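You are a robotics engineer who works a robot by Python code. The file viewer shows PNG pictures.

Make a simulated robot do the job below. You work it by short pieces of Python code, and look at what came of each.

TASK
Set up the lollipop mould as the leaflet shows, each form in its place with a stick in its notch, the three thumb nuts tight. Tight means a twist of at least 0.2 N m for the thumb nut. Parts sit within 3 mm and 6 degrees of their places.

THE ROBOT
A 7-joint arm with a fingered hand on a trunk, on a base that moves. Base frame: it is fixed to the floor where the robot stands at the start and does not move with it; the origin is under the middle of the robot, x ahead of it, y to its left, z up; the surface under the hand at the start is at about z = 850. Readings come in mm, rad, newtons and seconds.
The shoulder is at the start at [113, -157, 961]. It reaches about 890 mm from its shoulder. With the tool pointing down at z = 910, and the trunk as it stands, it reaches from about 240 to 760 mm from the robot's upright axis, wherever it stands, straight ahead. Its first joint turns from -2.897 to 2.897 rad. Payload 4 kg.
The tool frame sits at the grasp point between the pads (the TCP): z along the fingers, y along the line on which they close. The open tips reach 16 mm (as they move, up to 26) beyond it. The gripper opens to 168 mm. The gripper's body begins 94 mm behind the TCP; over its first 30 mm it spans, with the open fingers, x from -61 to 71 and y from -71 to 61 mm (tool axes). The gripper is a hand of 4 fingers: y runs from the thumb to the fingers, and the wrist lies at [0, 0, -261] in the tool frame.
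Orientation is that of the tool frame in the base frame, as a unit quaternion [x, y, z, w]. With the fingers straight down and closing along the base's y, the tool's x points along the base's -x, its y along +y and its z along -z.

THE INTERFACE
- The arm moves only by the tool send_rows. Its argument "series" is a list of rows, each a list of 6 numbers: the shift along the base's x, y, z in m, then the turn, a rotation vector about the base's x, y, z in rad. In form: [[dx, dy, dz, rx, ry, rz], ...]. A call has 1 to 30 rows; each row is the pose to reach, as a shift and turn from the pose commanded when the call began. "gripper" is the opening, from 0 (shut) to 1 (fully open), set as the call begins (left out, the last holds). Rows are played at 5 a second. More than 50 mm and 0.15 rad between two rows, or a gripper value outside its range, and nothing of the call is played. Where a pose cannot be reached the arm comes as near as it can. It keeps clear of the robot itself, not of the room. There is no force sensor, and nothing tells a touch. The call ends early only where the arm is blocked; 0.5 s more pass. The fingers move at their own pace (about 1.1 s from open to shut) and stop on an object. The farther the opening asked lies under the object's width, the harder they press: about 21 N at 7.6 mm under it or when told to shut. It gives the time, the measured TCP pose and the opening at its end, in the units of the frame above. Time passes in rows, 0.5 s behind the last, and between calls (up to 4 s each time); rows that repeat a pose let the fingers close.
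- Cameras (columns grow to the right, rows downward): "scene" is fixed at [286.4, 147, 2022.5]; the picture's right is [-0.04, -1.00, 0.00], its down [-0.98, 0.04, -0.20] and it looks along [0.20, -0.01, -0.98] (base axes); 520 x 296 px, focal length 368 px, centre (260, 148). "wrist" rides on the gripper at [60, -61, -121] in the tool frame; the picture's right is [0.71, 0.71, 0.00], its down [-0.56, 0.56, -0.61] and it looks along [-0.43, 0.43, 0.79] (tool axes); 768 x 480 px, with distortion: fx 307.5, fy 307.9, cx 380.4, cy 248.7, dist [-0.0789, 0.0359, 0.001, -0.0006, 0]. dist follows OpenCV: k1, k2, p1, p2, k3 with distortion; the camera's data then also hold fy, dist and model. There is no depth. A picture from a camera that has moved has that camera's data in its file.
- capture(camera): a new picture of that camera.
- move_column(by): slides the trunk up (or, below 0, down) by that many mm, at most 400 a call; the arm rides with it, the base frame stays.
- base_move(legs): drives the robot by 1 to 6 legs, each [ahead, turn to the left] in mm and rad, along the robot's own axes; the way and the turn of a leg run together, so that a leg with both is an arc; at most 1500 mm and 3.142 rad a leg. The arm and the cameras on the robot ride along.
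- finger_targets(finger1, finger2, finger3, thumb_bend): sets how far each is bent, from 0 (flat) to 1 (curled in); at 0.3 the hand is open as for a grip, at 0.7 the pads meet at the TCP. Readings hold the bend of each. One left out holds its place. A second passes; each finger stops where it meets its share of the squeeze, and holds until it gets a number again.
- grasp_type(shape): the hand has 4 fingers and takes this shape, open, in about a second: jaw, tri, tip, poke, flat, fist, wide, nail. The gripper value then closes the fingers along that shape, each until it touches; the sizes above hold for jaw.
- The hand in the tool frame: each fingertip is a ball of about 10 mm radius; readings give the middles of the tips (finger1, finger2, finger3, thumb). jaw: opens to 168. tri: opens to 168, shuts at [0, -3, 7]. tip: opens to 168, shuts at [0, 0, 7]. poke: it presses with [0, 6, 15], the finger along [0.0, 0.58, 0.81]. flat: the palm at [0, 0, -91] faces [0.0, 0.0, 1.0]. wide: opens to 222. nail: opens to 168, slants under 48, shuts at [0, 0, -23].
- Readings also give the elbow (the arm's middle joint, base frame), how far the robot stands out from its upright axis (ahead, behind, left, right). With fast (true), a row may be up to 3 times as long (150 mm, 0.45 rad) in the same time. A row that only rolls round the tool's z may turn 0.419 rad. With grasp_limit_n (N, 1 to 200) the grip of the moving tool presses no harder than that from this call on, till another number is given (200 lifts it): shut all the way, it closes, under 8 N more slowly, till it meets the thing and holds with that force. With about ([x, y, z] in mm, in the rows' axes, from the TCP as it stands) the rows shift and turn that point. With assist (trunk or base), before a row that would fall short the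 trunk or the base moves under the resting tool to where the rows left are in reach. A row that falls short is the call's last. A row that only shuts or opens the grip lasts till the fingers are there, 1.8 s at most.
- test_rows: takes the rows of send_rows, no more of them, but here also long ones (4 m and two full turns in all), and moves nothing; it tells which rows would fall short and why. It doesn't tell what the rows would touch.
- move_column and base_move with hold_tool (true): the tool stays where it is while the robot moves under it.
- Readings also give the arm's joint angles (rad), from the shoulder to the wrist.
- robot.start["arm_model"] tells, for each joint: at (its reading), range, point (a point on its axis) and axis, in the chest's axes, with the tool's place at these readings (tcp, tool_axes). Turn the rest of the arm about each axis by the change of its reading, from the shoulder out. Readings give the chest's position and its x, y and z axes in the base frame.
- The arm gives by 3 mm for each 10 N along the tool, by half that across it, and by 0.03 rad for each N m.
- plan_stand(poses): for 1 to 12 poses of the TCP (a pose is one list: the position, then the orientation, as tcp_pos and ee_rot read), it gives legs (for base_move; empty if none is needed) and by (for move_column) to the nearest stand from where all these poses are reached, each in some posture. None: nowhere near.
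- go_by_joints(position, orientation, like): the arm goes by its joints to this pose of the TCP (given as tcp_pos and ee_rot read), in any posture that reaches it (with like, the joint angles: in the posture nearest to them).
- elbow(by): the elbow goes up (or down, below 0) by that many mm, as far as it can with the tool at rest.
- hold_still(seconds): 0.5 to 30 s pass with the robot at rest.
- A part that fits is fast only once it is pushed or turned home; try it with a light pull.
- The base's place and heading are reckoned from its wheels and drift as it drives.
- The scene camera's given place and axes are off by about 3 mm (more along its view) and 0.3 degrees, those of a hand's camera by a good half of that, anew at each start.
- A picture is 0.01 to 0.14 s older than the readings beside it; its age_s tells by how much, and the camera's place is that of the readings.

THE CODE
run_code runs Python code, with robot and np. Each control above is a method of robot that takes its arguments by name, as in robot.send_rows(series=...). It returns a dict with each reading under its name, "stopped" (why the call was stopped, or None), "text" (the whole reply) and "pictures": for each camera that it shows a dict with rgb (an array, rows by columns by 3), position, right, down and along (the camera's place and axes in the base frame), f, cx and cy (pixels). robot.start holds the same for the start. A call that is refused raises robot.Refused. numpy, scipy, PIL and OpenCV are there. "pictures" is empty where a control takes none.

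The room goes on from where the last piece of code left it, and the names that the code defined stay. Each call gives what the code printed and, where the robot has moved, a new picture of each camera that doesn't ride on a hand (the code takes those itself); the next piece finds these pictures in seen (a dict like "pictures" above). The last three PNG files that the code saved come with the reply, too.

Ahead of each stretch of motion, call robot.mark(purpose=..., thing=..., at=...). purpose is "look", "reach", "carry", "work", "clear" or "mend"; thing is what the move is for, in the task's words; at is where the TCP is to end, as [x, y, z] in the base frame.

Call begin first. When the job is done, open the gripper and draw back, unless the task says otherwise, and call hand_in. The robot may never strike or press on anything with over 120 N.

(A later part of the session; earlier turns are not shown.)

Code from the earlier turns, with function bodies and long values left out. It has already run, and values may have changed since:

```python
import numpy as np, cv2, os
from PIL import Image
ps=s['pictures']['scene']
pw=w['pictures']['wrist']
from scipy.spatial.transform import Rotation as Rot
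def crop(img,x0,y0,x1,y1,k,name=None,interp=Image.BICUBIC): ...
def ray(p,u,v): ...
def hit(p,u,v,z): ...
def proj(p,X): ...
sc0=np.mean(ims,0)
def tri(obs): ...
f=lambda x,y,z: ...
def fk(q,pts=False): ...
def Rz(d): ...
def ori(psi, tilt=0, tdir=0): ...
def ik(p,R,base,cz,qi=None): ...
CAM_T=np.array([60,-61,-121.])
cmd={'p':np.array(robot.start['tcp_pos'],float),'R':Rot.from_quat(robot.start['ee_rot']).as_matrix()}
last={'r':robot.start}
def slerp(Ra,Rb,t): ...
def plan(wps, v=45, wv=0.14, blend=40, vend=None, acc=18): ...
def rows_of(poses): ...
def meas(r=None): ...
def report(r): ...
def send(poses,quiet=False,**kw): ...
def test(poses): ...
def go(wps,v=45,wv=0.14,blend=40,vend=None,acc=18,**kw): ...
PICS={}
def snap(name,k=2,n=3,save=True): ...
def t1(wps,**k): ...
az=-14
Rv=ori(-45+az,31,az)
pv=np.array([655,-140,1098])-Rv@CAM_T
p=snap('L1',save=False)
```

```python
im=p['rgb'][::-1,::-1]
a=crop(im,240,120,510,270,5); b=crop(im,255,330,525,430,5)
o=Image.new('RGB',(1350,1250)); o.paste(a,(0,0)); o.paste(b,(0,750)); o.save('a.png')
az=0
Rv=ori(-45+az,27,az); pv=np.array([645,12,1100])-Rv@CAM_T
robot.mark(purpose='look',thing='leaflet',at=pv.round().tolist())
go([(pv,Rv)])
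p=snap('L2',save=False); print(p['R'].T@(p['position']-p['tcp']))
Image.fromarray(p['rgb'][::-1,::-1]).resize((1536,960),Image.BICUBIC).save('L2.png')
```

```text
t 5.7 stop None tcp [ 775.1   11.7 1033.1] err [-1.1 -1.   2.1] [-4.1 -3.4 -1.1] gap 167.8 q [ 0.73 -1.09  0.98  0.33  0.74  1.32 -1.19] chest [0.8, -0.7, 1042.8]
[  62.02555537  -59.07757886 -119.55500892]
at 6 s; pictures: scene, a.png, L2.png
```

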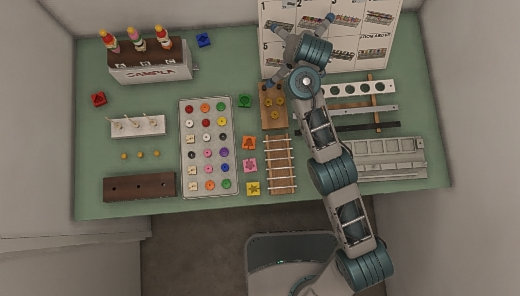

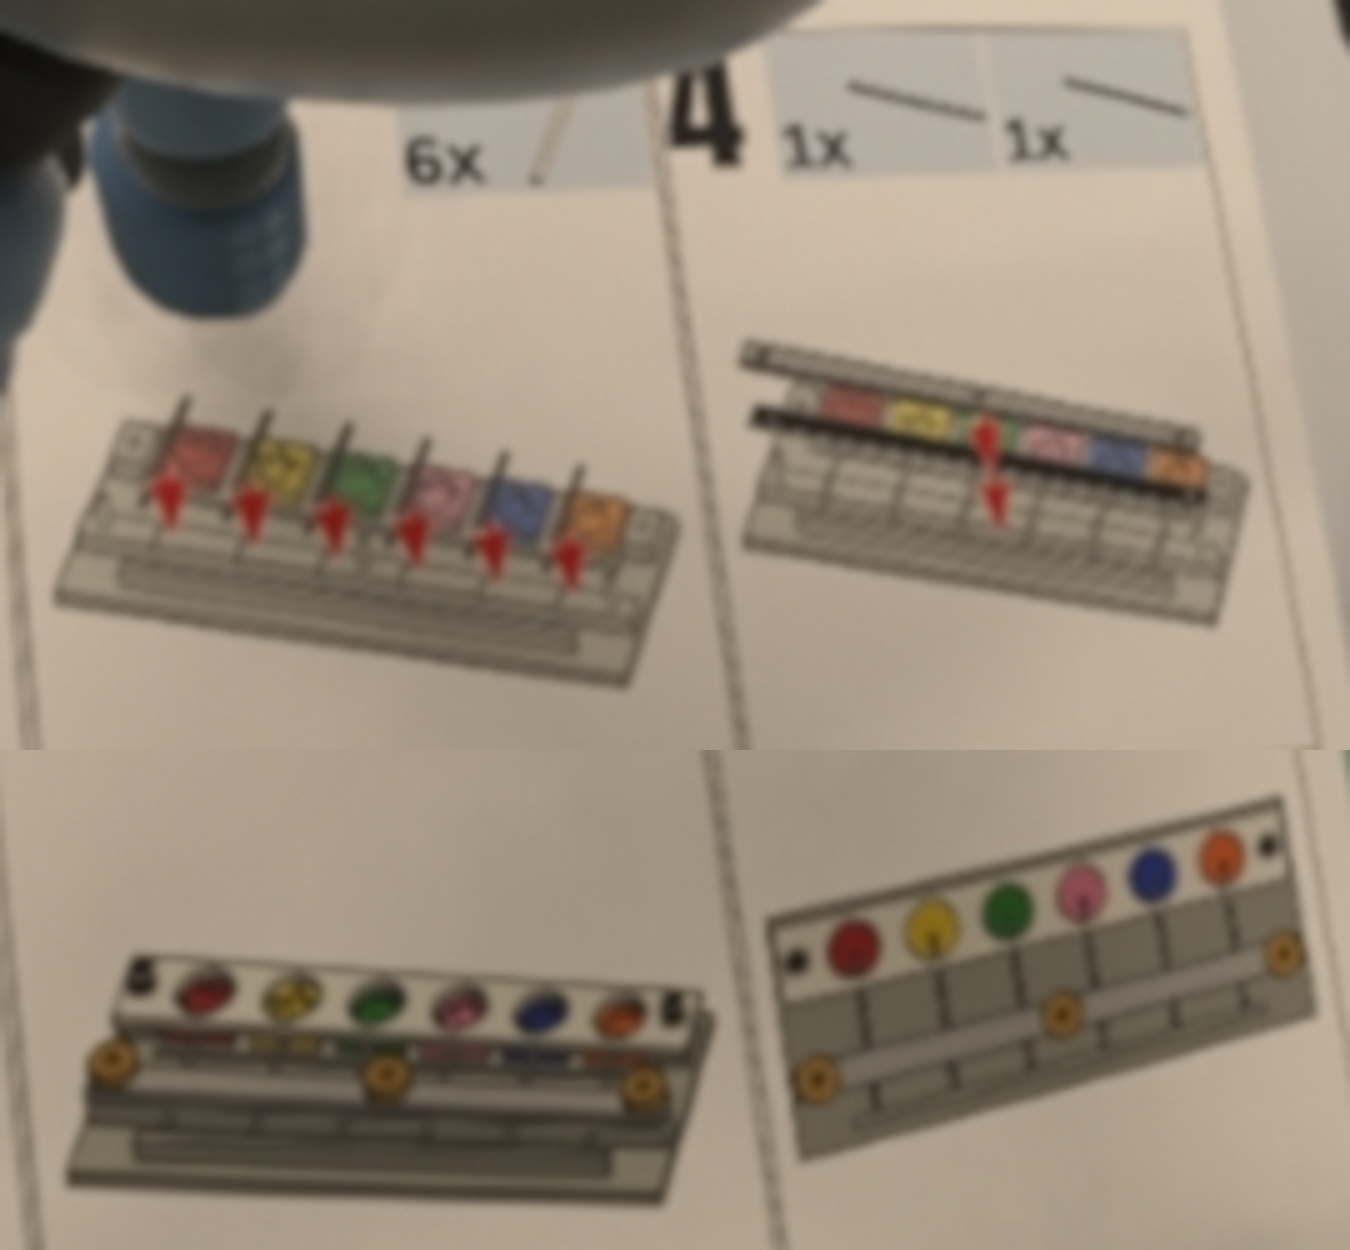

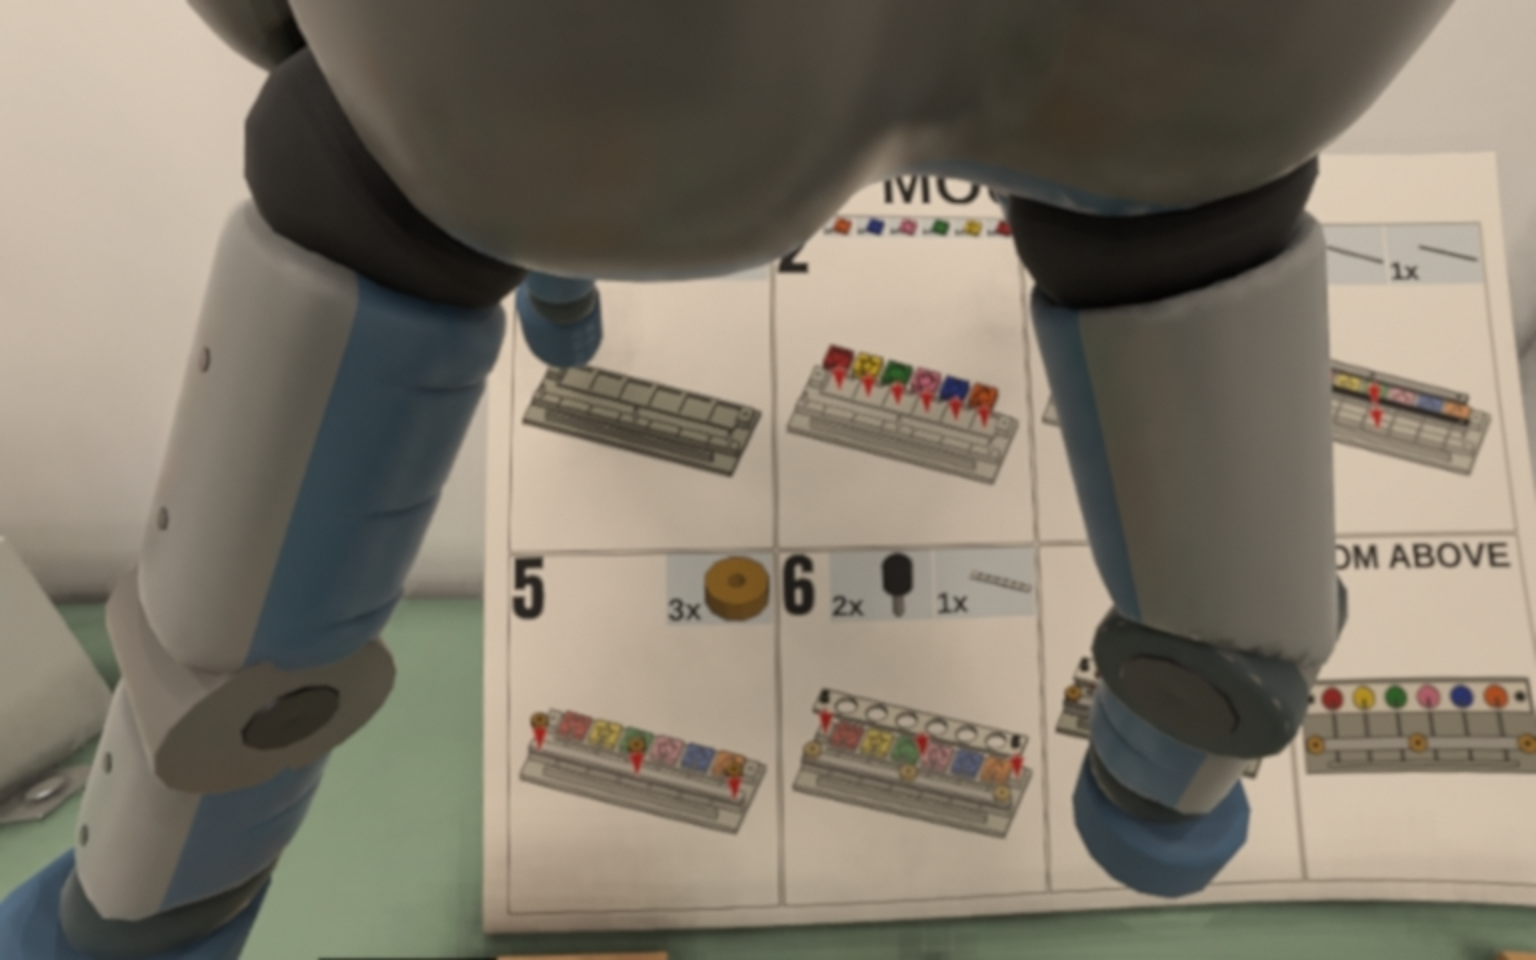

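```python
from PIL import ImageDraw
def ortho(p,x0,x1,y0,y1,z,k=4,grid=10,gain=1.0,marks=(),interp=cv2.INTER_CUBIC,raw=False):
    # up = +x, left = +y
    H=int((x1-x0)*k); W=int((y1-y0)*k)
    xs=x1-(np.arange(H)+.5)/k; ys=y1-(np.arange(W)+.5)/k
    X,Y=np.meshgrid(xs,ys,indexing='ij'); P=np.stack([X.ravel(),Y.ravel(),np.full(X.size,float(z))],1)
    uv=proj(p,P).reshape(H,W,2).astype(np.float32)
    im=cv2.remap(p['rgb'].astype(np.float32),uv[...,0],uv[...,1],interp)
    if raw: return im
    if gain=='auto':
        lo,hi=np.percentile(im,[1,99.5]); im=(im-lo)*255/(hi-lo); gain=1
    im=Image.fromarray(np.clip(im*gain,0,255).astype(np.uint8)); d=ImageDraw.Draw(im)
    if grid:
        for x in np.arange(np.ceil(x0/grid)*grid,x1,grid):
            r=(x1-x)*k; d.line([(0,r),(10,r)],fill=(255,255,0)); d.text((12,r-5),'%d'%x,fill=(255,255,0))
            for y in np.arange(np.ceil(y0/grid)*grid,y1,grid):
                c=(y1-y)*k; d.point([(c,r),(c+1,r),(c-1,r),(c,r+1),(c,r-1)],fill=(0,255,255))
        for y in np.arange(np.ceil(y0/grid)*grid,y1,grid):
            c=(y1-y)*k; d.line([(c,0),(c,10)],fill=(255,255,0)); 
            if grid*k>=28 or int(round(y/grid))%2==0: d.text((c-10,12),'%d'%y,fill=(255,255,0))
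    for m in marks:
        m=np.atleast_2d(m); q=[((y1-a[1])*k,(x1-a[0])*k) for a in m]
        if len(q)==1: c,r=q[0]; d.line([(c-5,r),(c+5,r)],fill=(255,0,255)); d.line([(c,r-5),(c,r+5)],fill=(255,0,255))
        else: d.line(q,fill=(255,0,255))
    return im
def stack(ims,name,horiz=False):
    if horiz:
        o=Image.new('RGB',(sum(i.width for i in ims),max(i.height for i in ims))); x=0
        for i in ims: o.paste(i,(x,0)); x+=i.width
    else:
        o=Image.new('RGB',(max(i.width for i in ims),sum(i.height for i in ims))); y=0
        for i in ims: o.paste(i,(0,y)); y+=i.height
    o.save(name)
def scene(n=6):
    L=[robot.capture(camera='scene')['pictures']['scene'] for i in range(n)]
    p=dict(L[-1]); p['rgb']=np.mean([l['rgb'] for l in L],0).round().astype(np.uint8); return p
S1=scene(); S0=dict(ps); S0['rgb']=sc0.round().astype(np.uint8)
stack([ortho(pw,385,560,-410,-20,865,4,gain=1.4),ortho(S1,385,560,-410,-20,865,4,gain=1.4)],'a.png')
for n in ('w0','L1','L2'):
    q=PICS[n]; Rc=q['R'].T@np.stack([q['right'],q['down'],q['along']],1); print(n,Rc.T.round(4).tolist())
print(last['r']['text'])
```

```text
w0 [[0.7069, 0.7073, 0.0015], [-0.558, 0.559, -0.6133], [-0.4347, 0.4327, 0.7898]]
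L1 [[0.7057, 0.7084, 0.0033], [-0.5578, 0.5586, -0.6138], [-0.4368, 0.4314, 0.7894]]
L2 [[0.7068, 0.7075, 0.0002], [-0.5586, 0.5583, -0.6135], [-0.4342, 0.4335, 0.7897]]
time: 5.7
tcp_pos: [775.1, 11.7, 1033.1]
ee_rot: [0.372, 0.898, 0.088, 0.218]
finger_gap: 167.8
shape: tip
bend: [0.04, 0.3, 0.04, 0.3]
fingertips: [[123.5, 0.4, -13.1], [-0.4, 93.6, 7.1], [-123.1, 0.5, -13.1], [0.2, -92.9, 6.7]]
joint angles: [0.728, -1.087, 0.977, 0.332, 0.738, 1.323, -1.187]
elbow: [404.4, -28.1, 1158.7]
joints allow a turn about the tool's z of: [4.887, -2.094]
trunk travel left (down, up): [-525.0, 65.0]
robot x, y, heading: [-2.0, -2.1, 0.003]
stands out: [863.0, 255.0, 267.0, 267.0]
chest position: [0.8, -0.7, 1042.8]
chest axes: [[1.0, 0.0, -0.0001], [0.0, 1.0, 0.0001], [0.0001, -0.0001, 1.0]]
at 6 s; pictures: a.png
```

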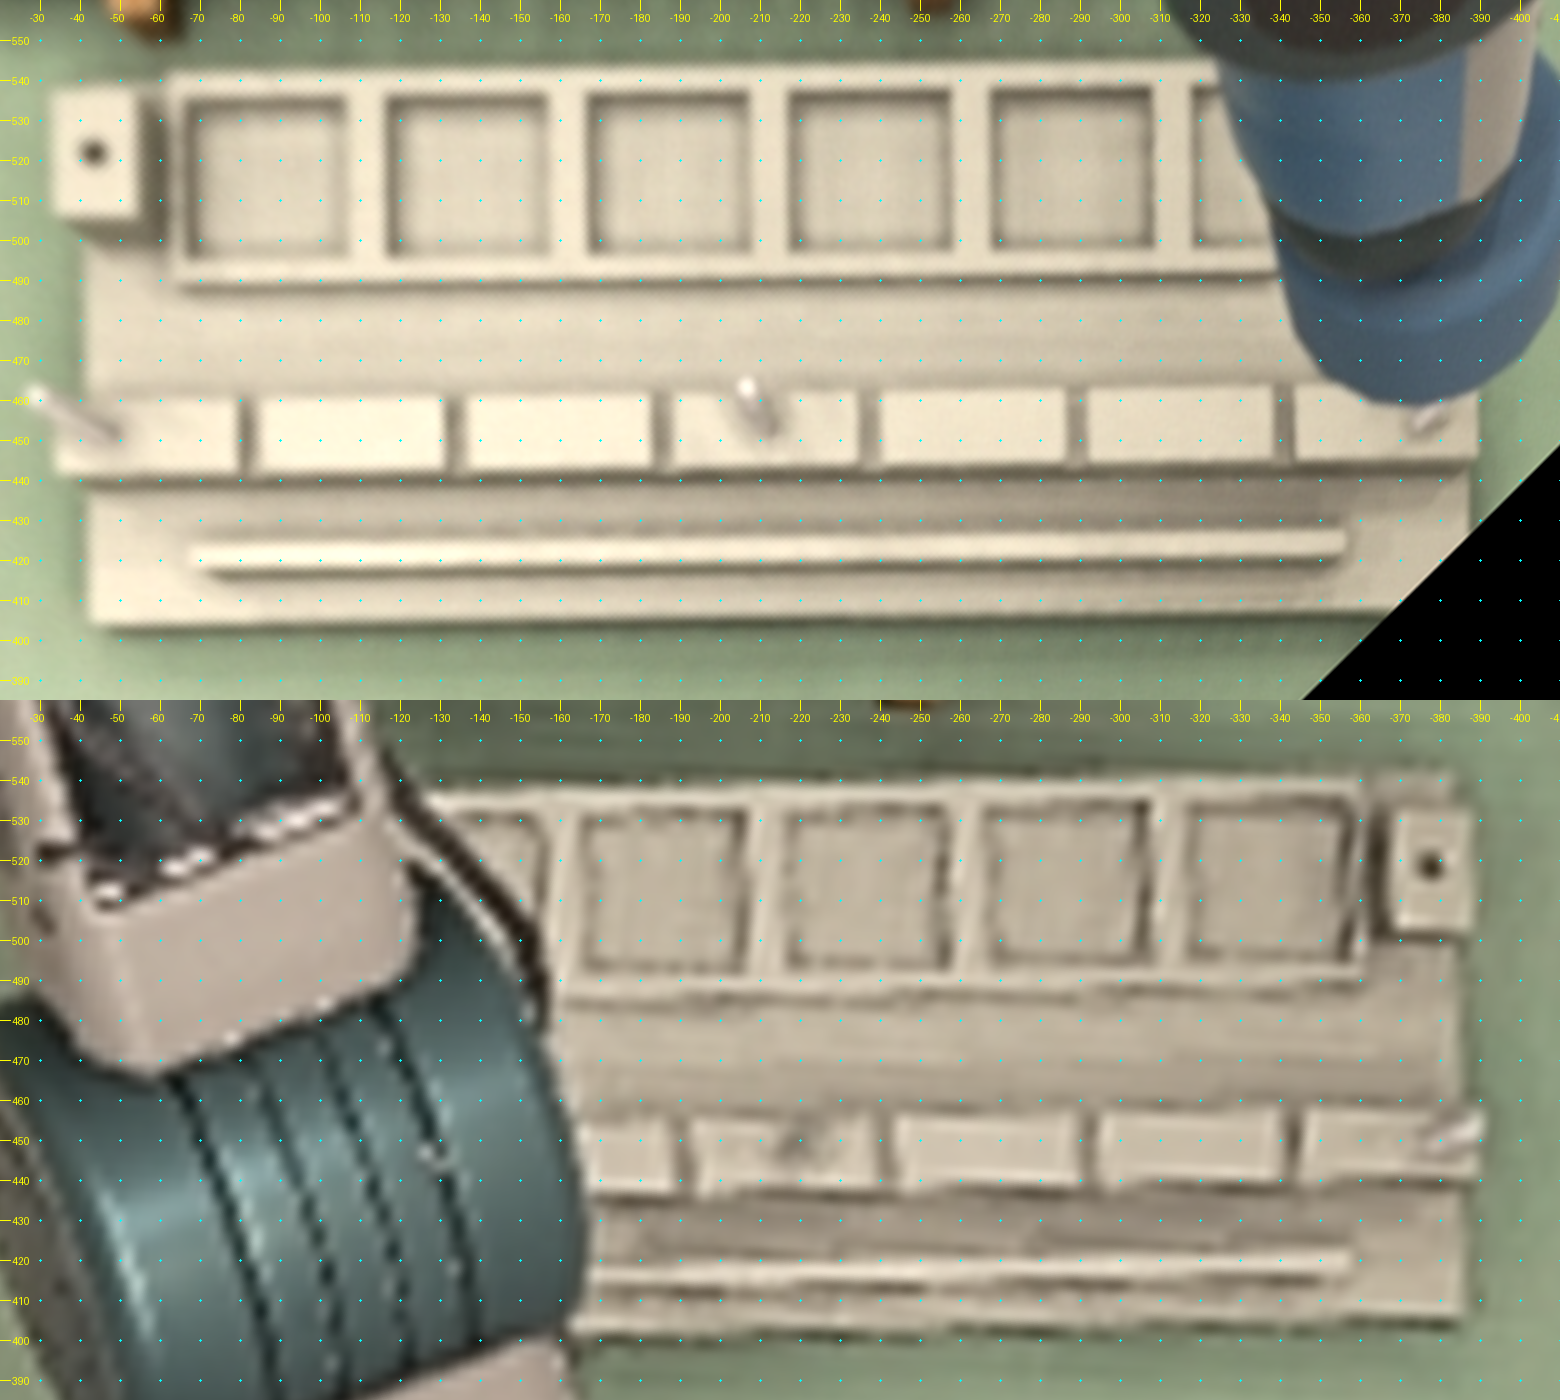

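```python
robot.mark(purpose='reach',thing='green form',at=[688,179,985])
go([([688,179,985],ori(-92))])
p=snap('g1'); print(p['R'].T@(p['position']-p['tcp']), cmd['R'].T@(p['position']-cmd['p']))
```

```text
!! time: 7.8
tcp_pos: [706.0, 143.9, 994.8]
ee_rot: [0.651, 0.757, 0.024, 0.049]
finger_gap: 167.8
shape: tip
bend: [0.04, 0.3, 0.04, 0.3]
fingertips: [[123.5, 0.4, -13.1], [-0.4, 93.6, 7.1], [-123.1, 0.5, -13.1], [0.2, -92.9, 6.7]]
joint angles: [-0.295, 0.012, 0.665, 0.929, 0.433, 1.44, -0.297]
elbow: [401.9, 105.5, 1228.6]
out of reach, approached as far as the arm can: row 7 (row 7: the arm can't take that pose from this posture; short by 17.0 mm and 0.087 rad)
joints allow a turn about the tool's z of: [3.491, -2.618]
trunk travel left (down, up): [-525.0, 65.0]
robot x, y, heading: [-2.0, -2.1, 0.003]
stands out: [813.0, 255.0, 281.0, 267.0]
chest position: [-0.1, 0.1, 1039.2]
chest axes: [[1.0, 0.0, 0.0], [0.0, 1.0, 0.0], [0.0, 0.0, 1.0]]
t 7.8 stop None tcp [706.  143.9 994.8] err [ 18.  -35.1   9.8] [ -37.2 -102.8  185. ] gap 167.8 q [-0.3   0.01  0.66  0.93  0.43  1.44 -0.3 ] chest [-0.1, 0.1, 1039.2]
[  60.37115501  -59.3583594  -120.65599369] [  16.72471784  -62.62183176 -121.2       ]
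at 8 s; pictures: scene, g1.png
```

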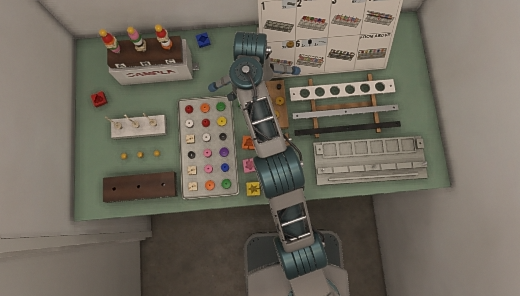

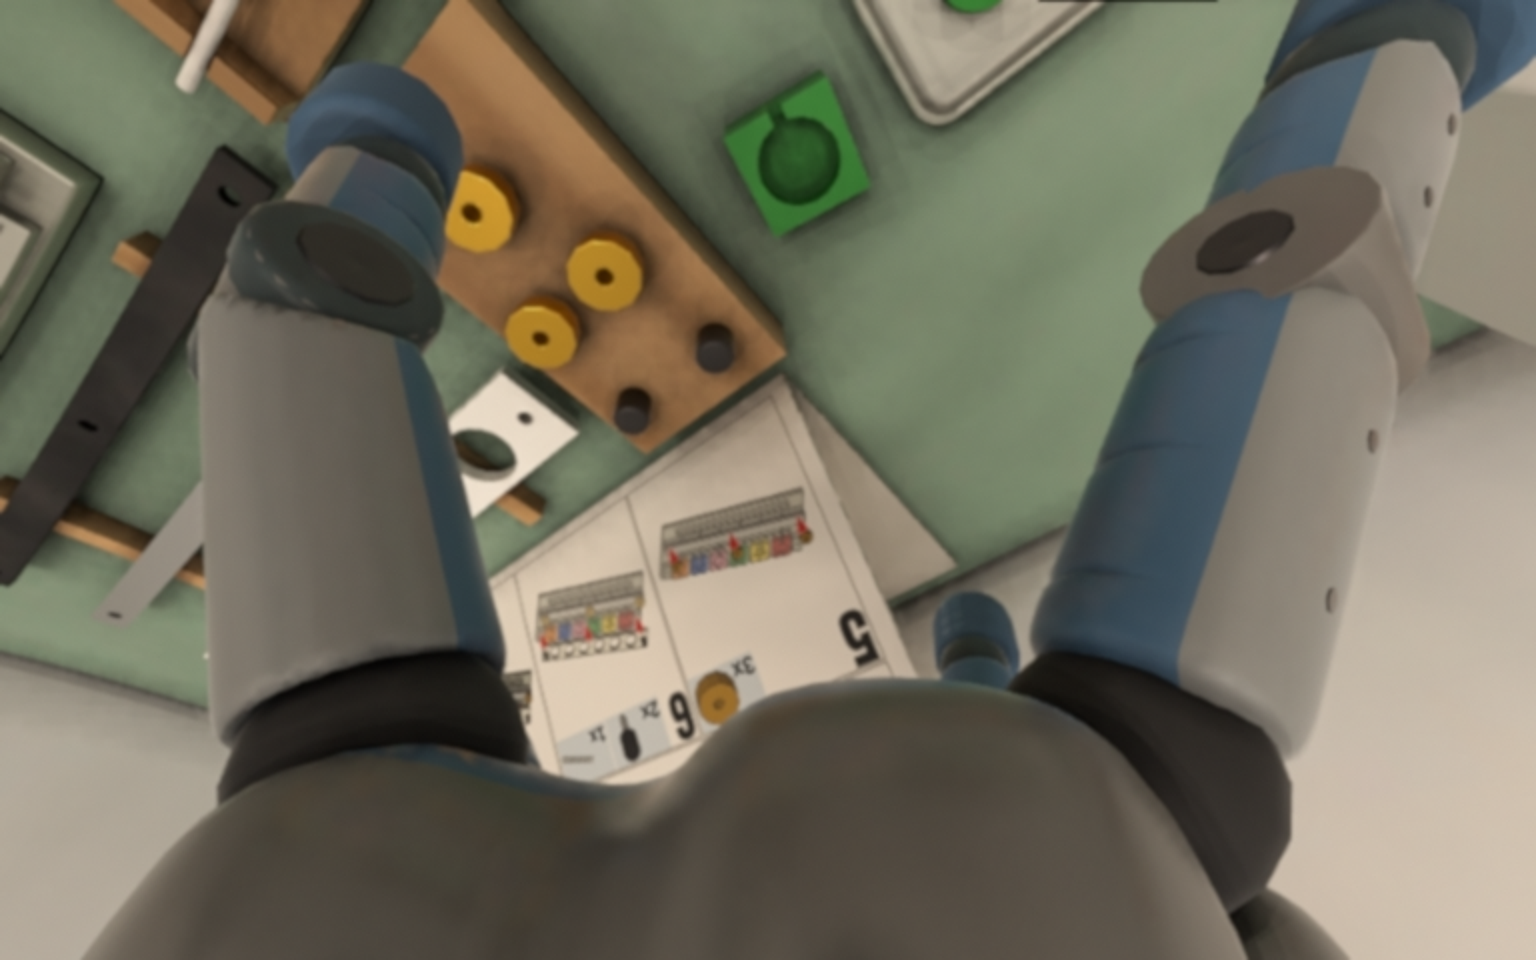

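```python
print(robot.test_rows(series=[[0,0,0,0,0,0]])['text'])
tp,tR=meas(); print((tp+np.array(last['r']['fingertips'])@tR.T).round(0))
g1=PICS['g1']
a=crop(g1['rgb'],200,20,450,240,5); b=crop(pw['rgb'],300,250,500,370,6)
a.save('a.png'); b.save('b.png')
```

```text
every row is in reach
fingertips at the last pose, as now bent (base frame): [[687.0, 265.0, 1003.0], [799.0, 156.0, 997.0], [723.0, 20.0, 1013.0], [616.0, 128.0, 979.0]]
[[ 687.  266. 1003.]
 [ 799.  157.  997.]
 [ 723.   23. 1013.]
 [ 615.  130.  979.]]
at 8 s; pictures: scene, a.png, b.png
```

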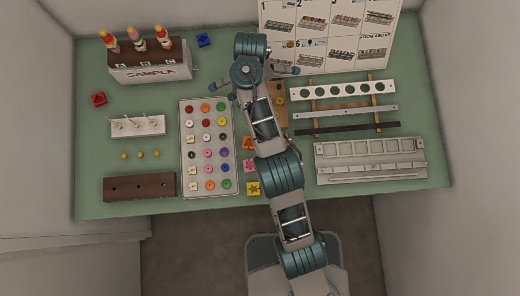

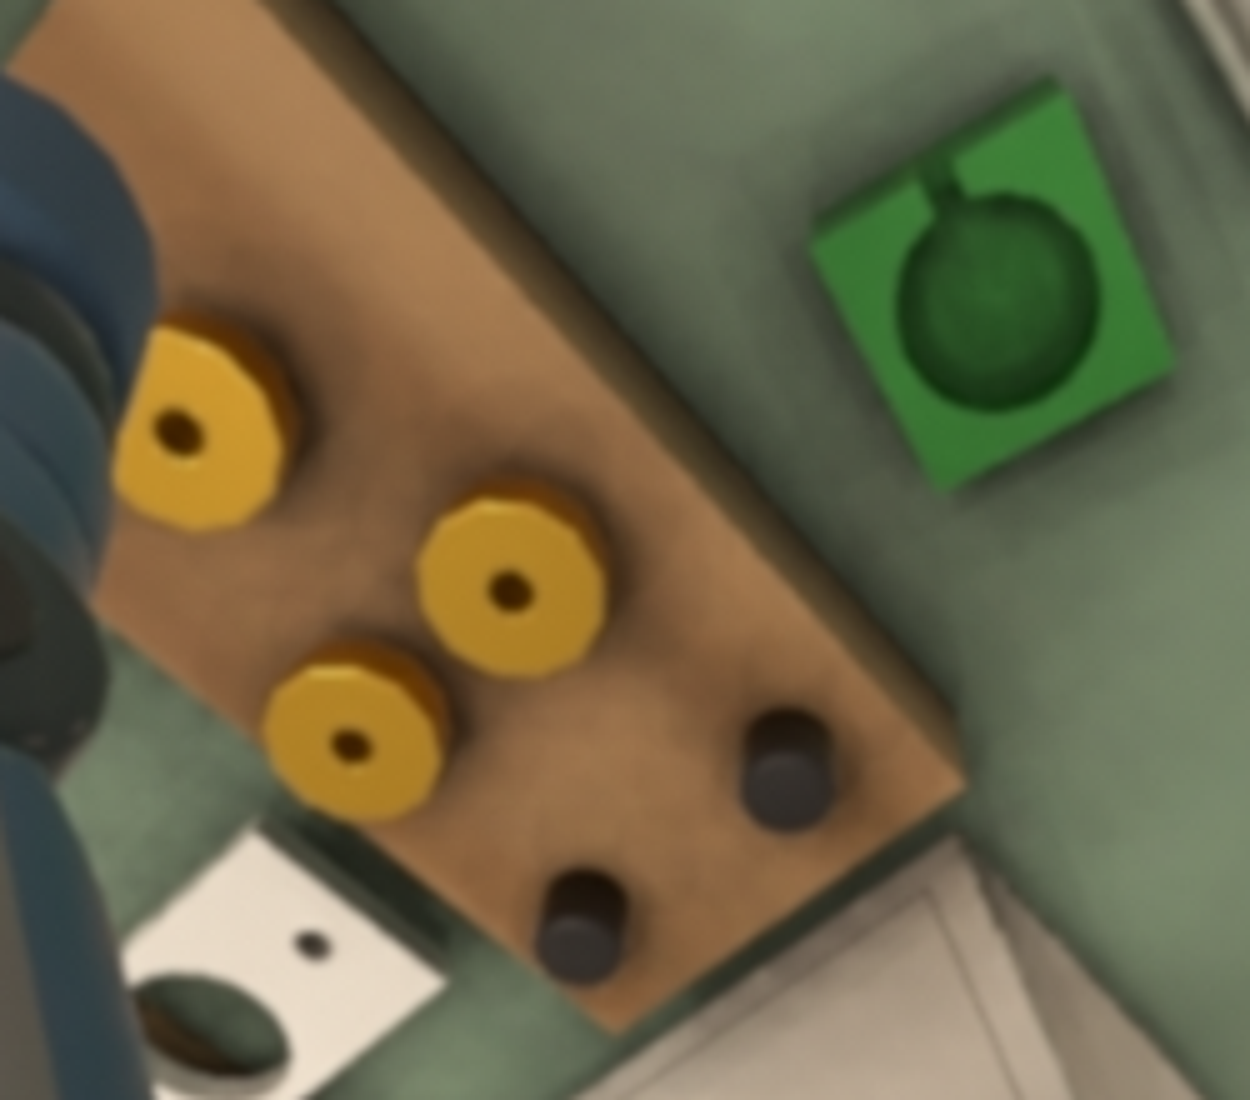

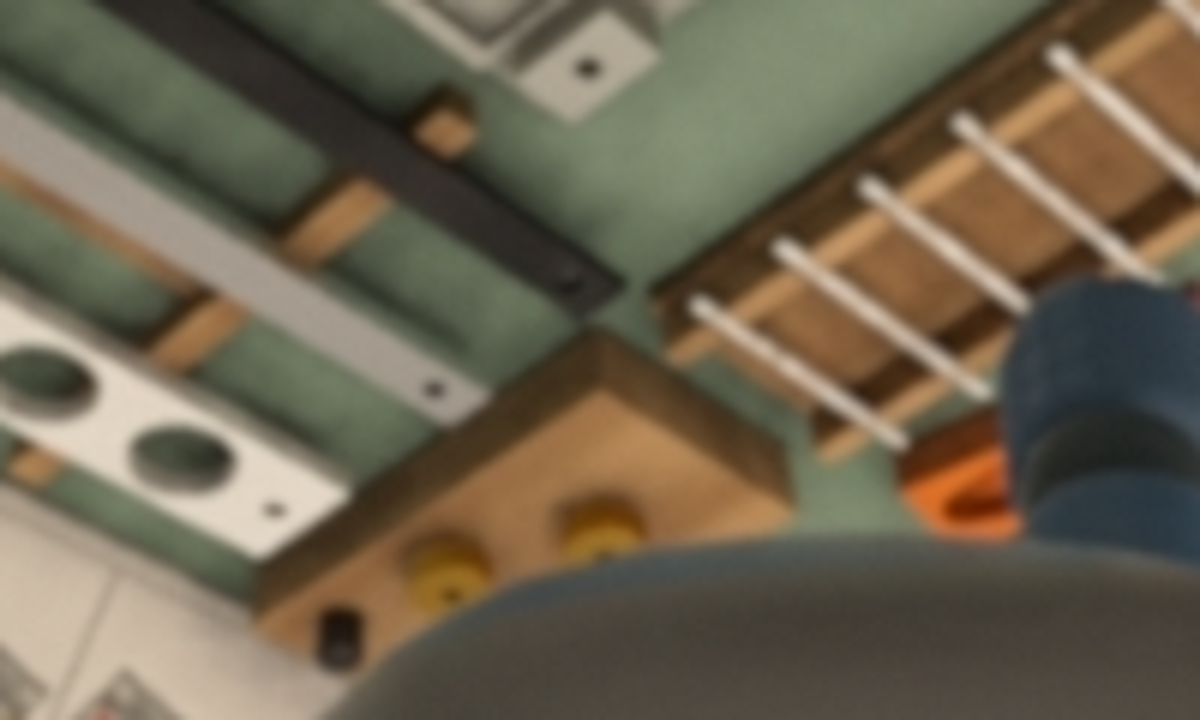

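```python
A=lambda x,y:(g1,200+x/5-.5,20+y/5-.5); B=lambda x,y:(pw,300+x/6-.5,250+y/6-.5)
print('plate hole',tri([A(312,945),B(274,510)]))
print('plate corner near',tri([A(254,826),B(350,494)]))
print('plate corner far',tri([A(447,983),B(262,557)]))
print('nutR',tri([A(351,746),B(453,595)]))
print('pinR',tri([A(580,946),B(341,652)]))
print('block far R top',tri([A(616,1035),B(255,628)]))
G=lambda x,y:(g1,x/2-.5,y/2-.5); W=lambda x,y:(pw,x/2-.5,y/2-.5)
print('black mid hole',tri([G(88,426),W(631,490)]))
print('black L hole',tri([G(228,196),B(569,284)]))
print('stick end',tri([G(186,88),B(693,301)]))
print('mould corner',tri([G(100,182),B(500,75)]))
for z in (850,865,868,870,872):
    c=[hit(g1,*A(x,y)[1:],z) for x,y in [(812,246),(1063,95),(1174,367),(944,493)]]
    print(z,np.mean(c,0).round(1),[np.linalg.norm(c[i]-c[i-1]).round(1) for i in range(4)],np.degrees(np.arctan2(*(c[2]+c[3]-c[0]-c[1])[1::-1])).round(1))
for z in (850,852,854): print(z,hit(g1,*A(1052,76)[1:],z).round(1),hit(g1,*A(815,220)[1:],z).round(1))
for z in (868,870,872): print(z,hit(g1,*A(1063,95)[1:],z).round(1),hit(g1,*A(812,246)[1:],z).round(1))
stack([ortho(g1,590,770,10,270,870,5,gain=1.3)],'a.png')
```

```text
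plate hole (array([704.4,  14.4, 869.6]), [array([0.6, 2.3]), array([ 1. , -0.7])])
plate corner near (array([682. ,  26.1, 869. ]), [array([0.8, 3.2]), array([ 1.3, -0.9])])
plate corner far (array([726.1,  27.6, 869.4]), [array([0.4, 1.9]), array([ 0.8, -0.6])])
nutR (array([677.2,  64.4, 888.8]), [array([0.7, 2.8]), array([ 1. , -0.6])])
pinR (array([728. ,  63.8, 886. ]), [array([0.4, 1.9]), array([ 0.7, -0.5])])
block far R top (array([752.7,  47.3, 873.9]), [array([0.3, 1.3]), array([ 0.5, -0.4])])
black mid hole (array([ 579.7, -150.3,  868.4]), [array([1.2, 2.2]), array([ 1.3, -0.7])])
black L hole (array([573.8,   7.9, 867.6]), [array([2. , 3.9]), array([ 1.5, -0.5])])
stick end (array([552.9,  34.8, 870.4]), [array([2.8, 4.7]), array([ 1.4, -0.3])])
mould corner (array([542.8, -43.7, 846.8]), [array([ 7.1, 10.5]), array([ 4.3, -1.3])])
850 [694.8 178.9 850. ] [np.float64(42.9), np.float64(41.4), np.float64(42.4), np.float64(41.4)] -8.0
865 [690.8 180.  865. ] [np.float64(40.3), np.float64(39.0), np.float64(40.0), np.float64(38.9)] -8.0
868 [689.9 180.3 868. ] [np.float64(39.8), np.float64(38.5), np.float64(39.5), np.float64(38.5)] -8.0
870 [689.4 180.4 870. ] [np.float64(39.5), np.float64(38.2), np.float64(39.1), np.float64(38.1)] -8.0
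872 [688.9 180.6 872. ] [np.float64(39.2), np.float64(37.9), np.float64(38.8), np.float64(37.8)] -8.0
850 [673.8 202.4 850. ] [668.2 163.9 850. ]
852 [673.4 202.3 852. ] [667.8 164.2 852. ]
854 [673.  202.3 854. ] [667.5 164.5 854. ]
868 [673.1 202.1 868. ] [667.5 163.9 868. ]
870 [672.7 202.  870. ] [667.2 164.2 870. ]
872 [672.3 202.  872. ] [666.8 164.5 872. ]
at 8 s; pictures: a.png
```

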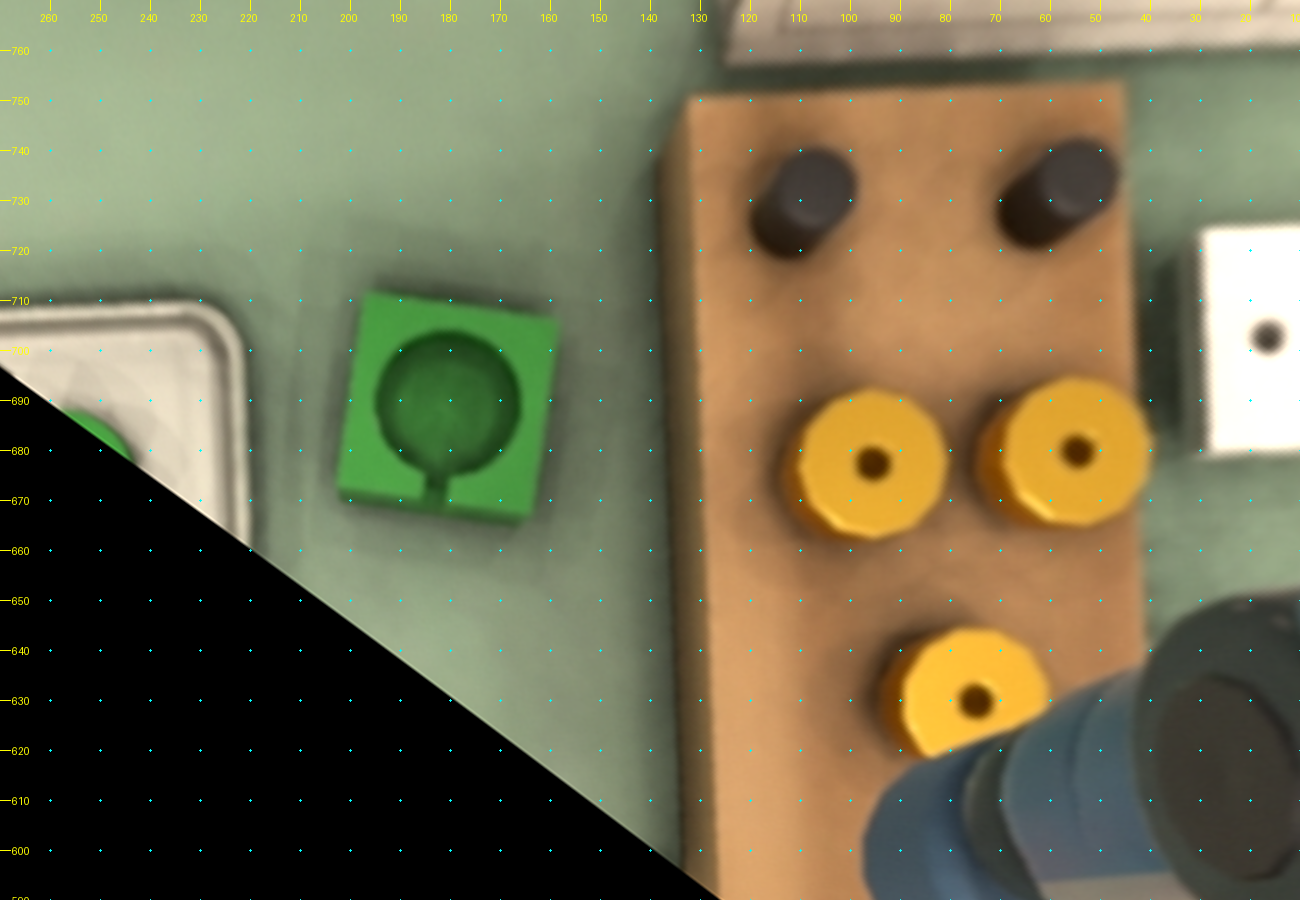

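```python
robot.mark(purpose='reach',thing='green form',at=[689,180,940])
r=robot.move_column(by=55,hold_tool=True); last['r']=r; print(r['text'])
Rg=ori(-98,5,-98); pg=np.array([688.5,180,940.])
qq,e=ik(pg,Rg,(0,0,0),r['chest position'][2]); print(qq,e)
def quat(R): return Rot.from_matrix(R).as_quat().tolist()
def gj(p,R,like):
    r=robot.go_by_joints(position=list(map(float,p)),orientation=quat(R),like=list(map(float,like))); last['r']=r
    cmd['p'],cmd['R']=np.array(p,float),R.copy(); report(r); return r
r=gj(pg,Rg,qq); print(r['text'])
p=snap('g2'); print(p['R'].T@(p['position']-p['tcp']), cmd['R'].T@(p['position']-cmd['p']))
print(robot.test_rows(series=[[0,0,0,0,0,0]])['text']); print((cmd['p']+np.array(r['fingertips'])@cmd['R'].T).round(1))
```

```text
time: 9.2
tcp_pos: [708.1, 142.8, 994.2]
ee_rot: [0.651, 0.757, 0.025, 0.048]
finger_gap: 167.8
shape: tip
bend: [0.04, 0.3, 0.04, 0.3]
fingertips: [[123.5, 0.4, -13.1], [-0.4, 93.6, 7.1], [-123.1, 0.5, -13.1], [0.2, -92.9, 6.7]]
joint angles: [-0.284, 0.04, 0.639, 1.159, 0.155, 1.243, -0.054]
elbow: [398.0, 91.6, 1282.1]
trunk travel left (down, up): [-580.0, 10.0]
robot x, y, heading: [-2.0, -2.1, 0.003]
stands out: [813.0, 255.0, 281.0, 267.0]
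chest position: [0.3, 0.0, 1093.2]
chest axes: [[1.0, 0.0, -0.0001], [0.0, 1.0, -0.0002], [0.0001, 0.0002, 1.0]]
[-0.29 -0.07  0.82  1.05  0.3   1.31  0.21] 0.0
t 10.2 stop None tcp [688.8 179.4 939.2] err [ 0.3 -0.6 -0.8] [ 0.9  0.8 -2. ] gap 167.8 q [-0.32 -0.03  0.82  1.06  0.29  1.3   0.21] chest [0.1, -0.9, 1096.5]
time: 10.2
tcp_pos: [688.8, 179.4, 939.2]
ee_rot: [0.755, 0.655, -0.033, 0.028]
finger_gap: 167.8
shape: tip
bend: [0.04, 0.3, 0.04, 0.3]
fingertips: [[123.5, 0.4, -13.1], [-0.4, 93.6, 7.1], [-123.1, 0.5, -13.1], [0.2, -92.9, 6.7]]
joint angles: [-0.318, -0.033, 0.819, 1.058, 0.29, 1.297, 0.213]
elbow: [421.3, 127.2, 1248.9]
trunk travel left (down, up): [-580.0, 10.0]
robot x, y, heading: [-2.0, -2.1, 0.003]
stands out: [794.0, 255.0, 318.0, 267.0]
chest position: [0.1, -0.9, 1096.5]
chest axes: [[1.0, 0.0001, 0.0001], [-0.0001, 1.0, 0.0002], [-0.0001, -0.0002, 1.0]]
[  62.76170924  -60.73353804 -122.02354367] [  62.30917205  -60.0948426  -121.29215544]
every row is in reach
fingertips at the last pose, as now bent (base frame): [[706.0, 303.0, 942.0], [781.0, 166.0, 933.0], [671.0, 59.0, 964.0], [596.0, 192.0, 933.0]]
[[706.2 302.9 942.3]
 [781.  166.  933. ]
 [672.1  59.6 963.8]
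 [596.5 192.5 933.3]]
at 10 s; pictures: scene, g2.png
```

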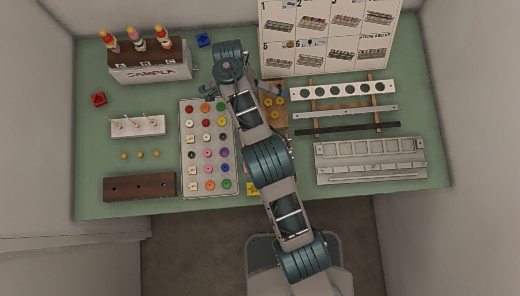

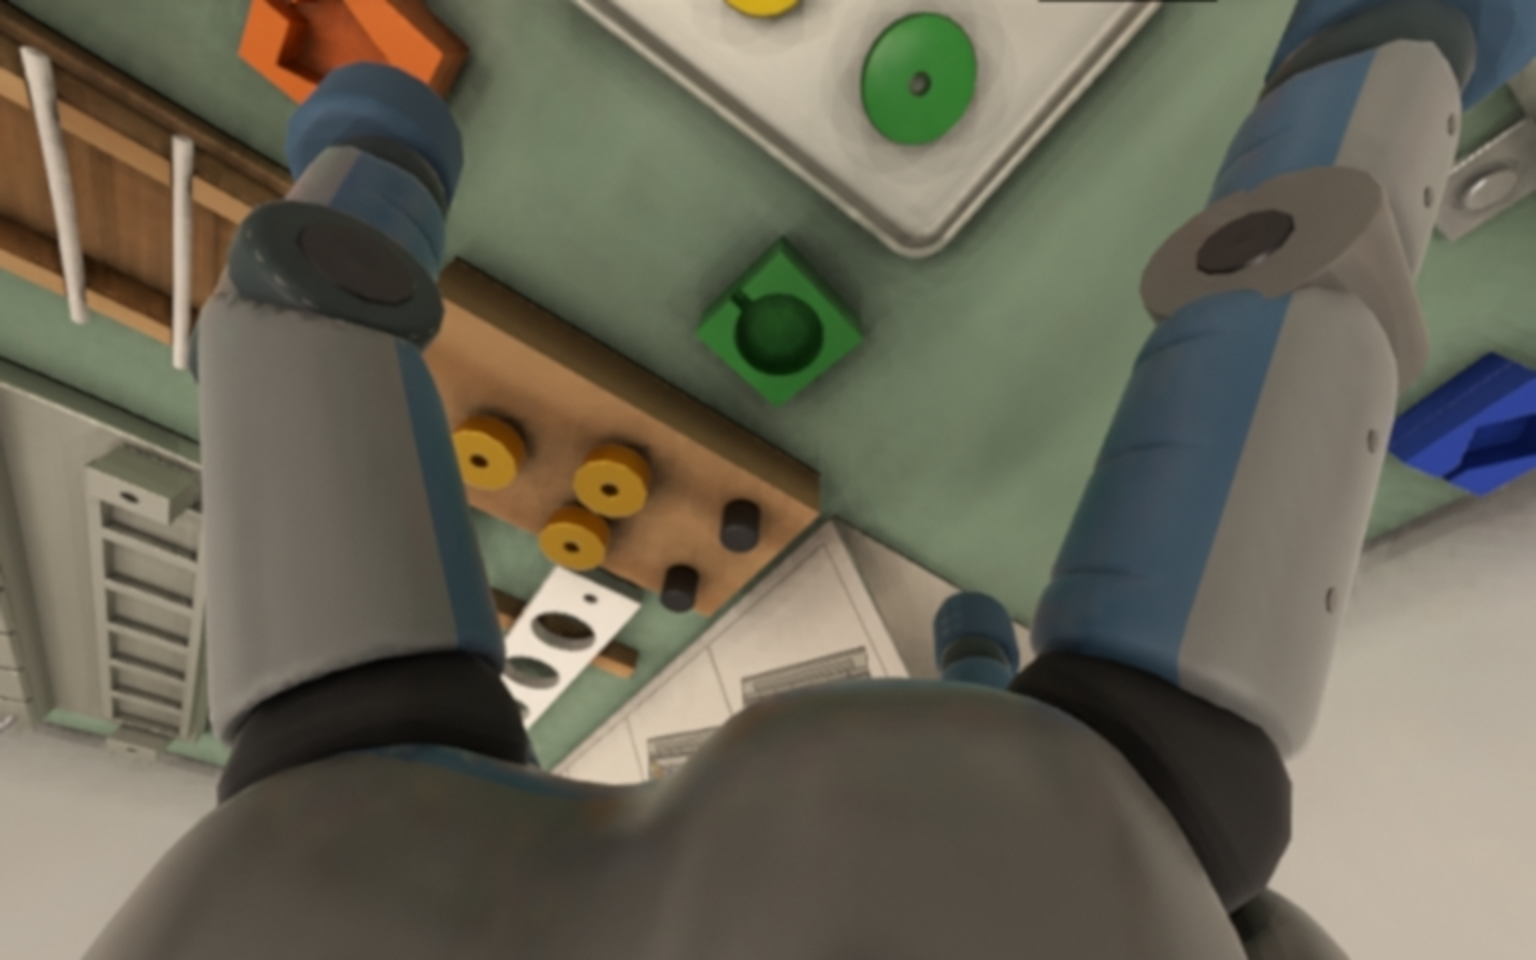

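```python
g2=PICS['g2']
crop(np.clip(g2['rgb']*1.4,0,255).astype(np.uint8),210,100,450,330,5,'a.png')
crop(np.clip(g2['rgb']*1.4,0,255).astype(np.uint8),0,0,240,400,3,'b.png')
```

```text
at 10 s; pictures: a.png, b.png
```

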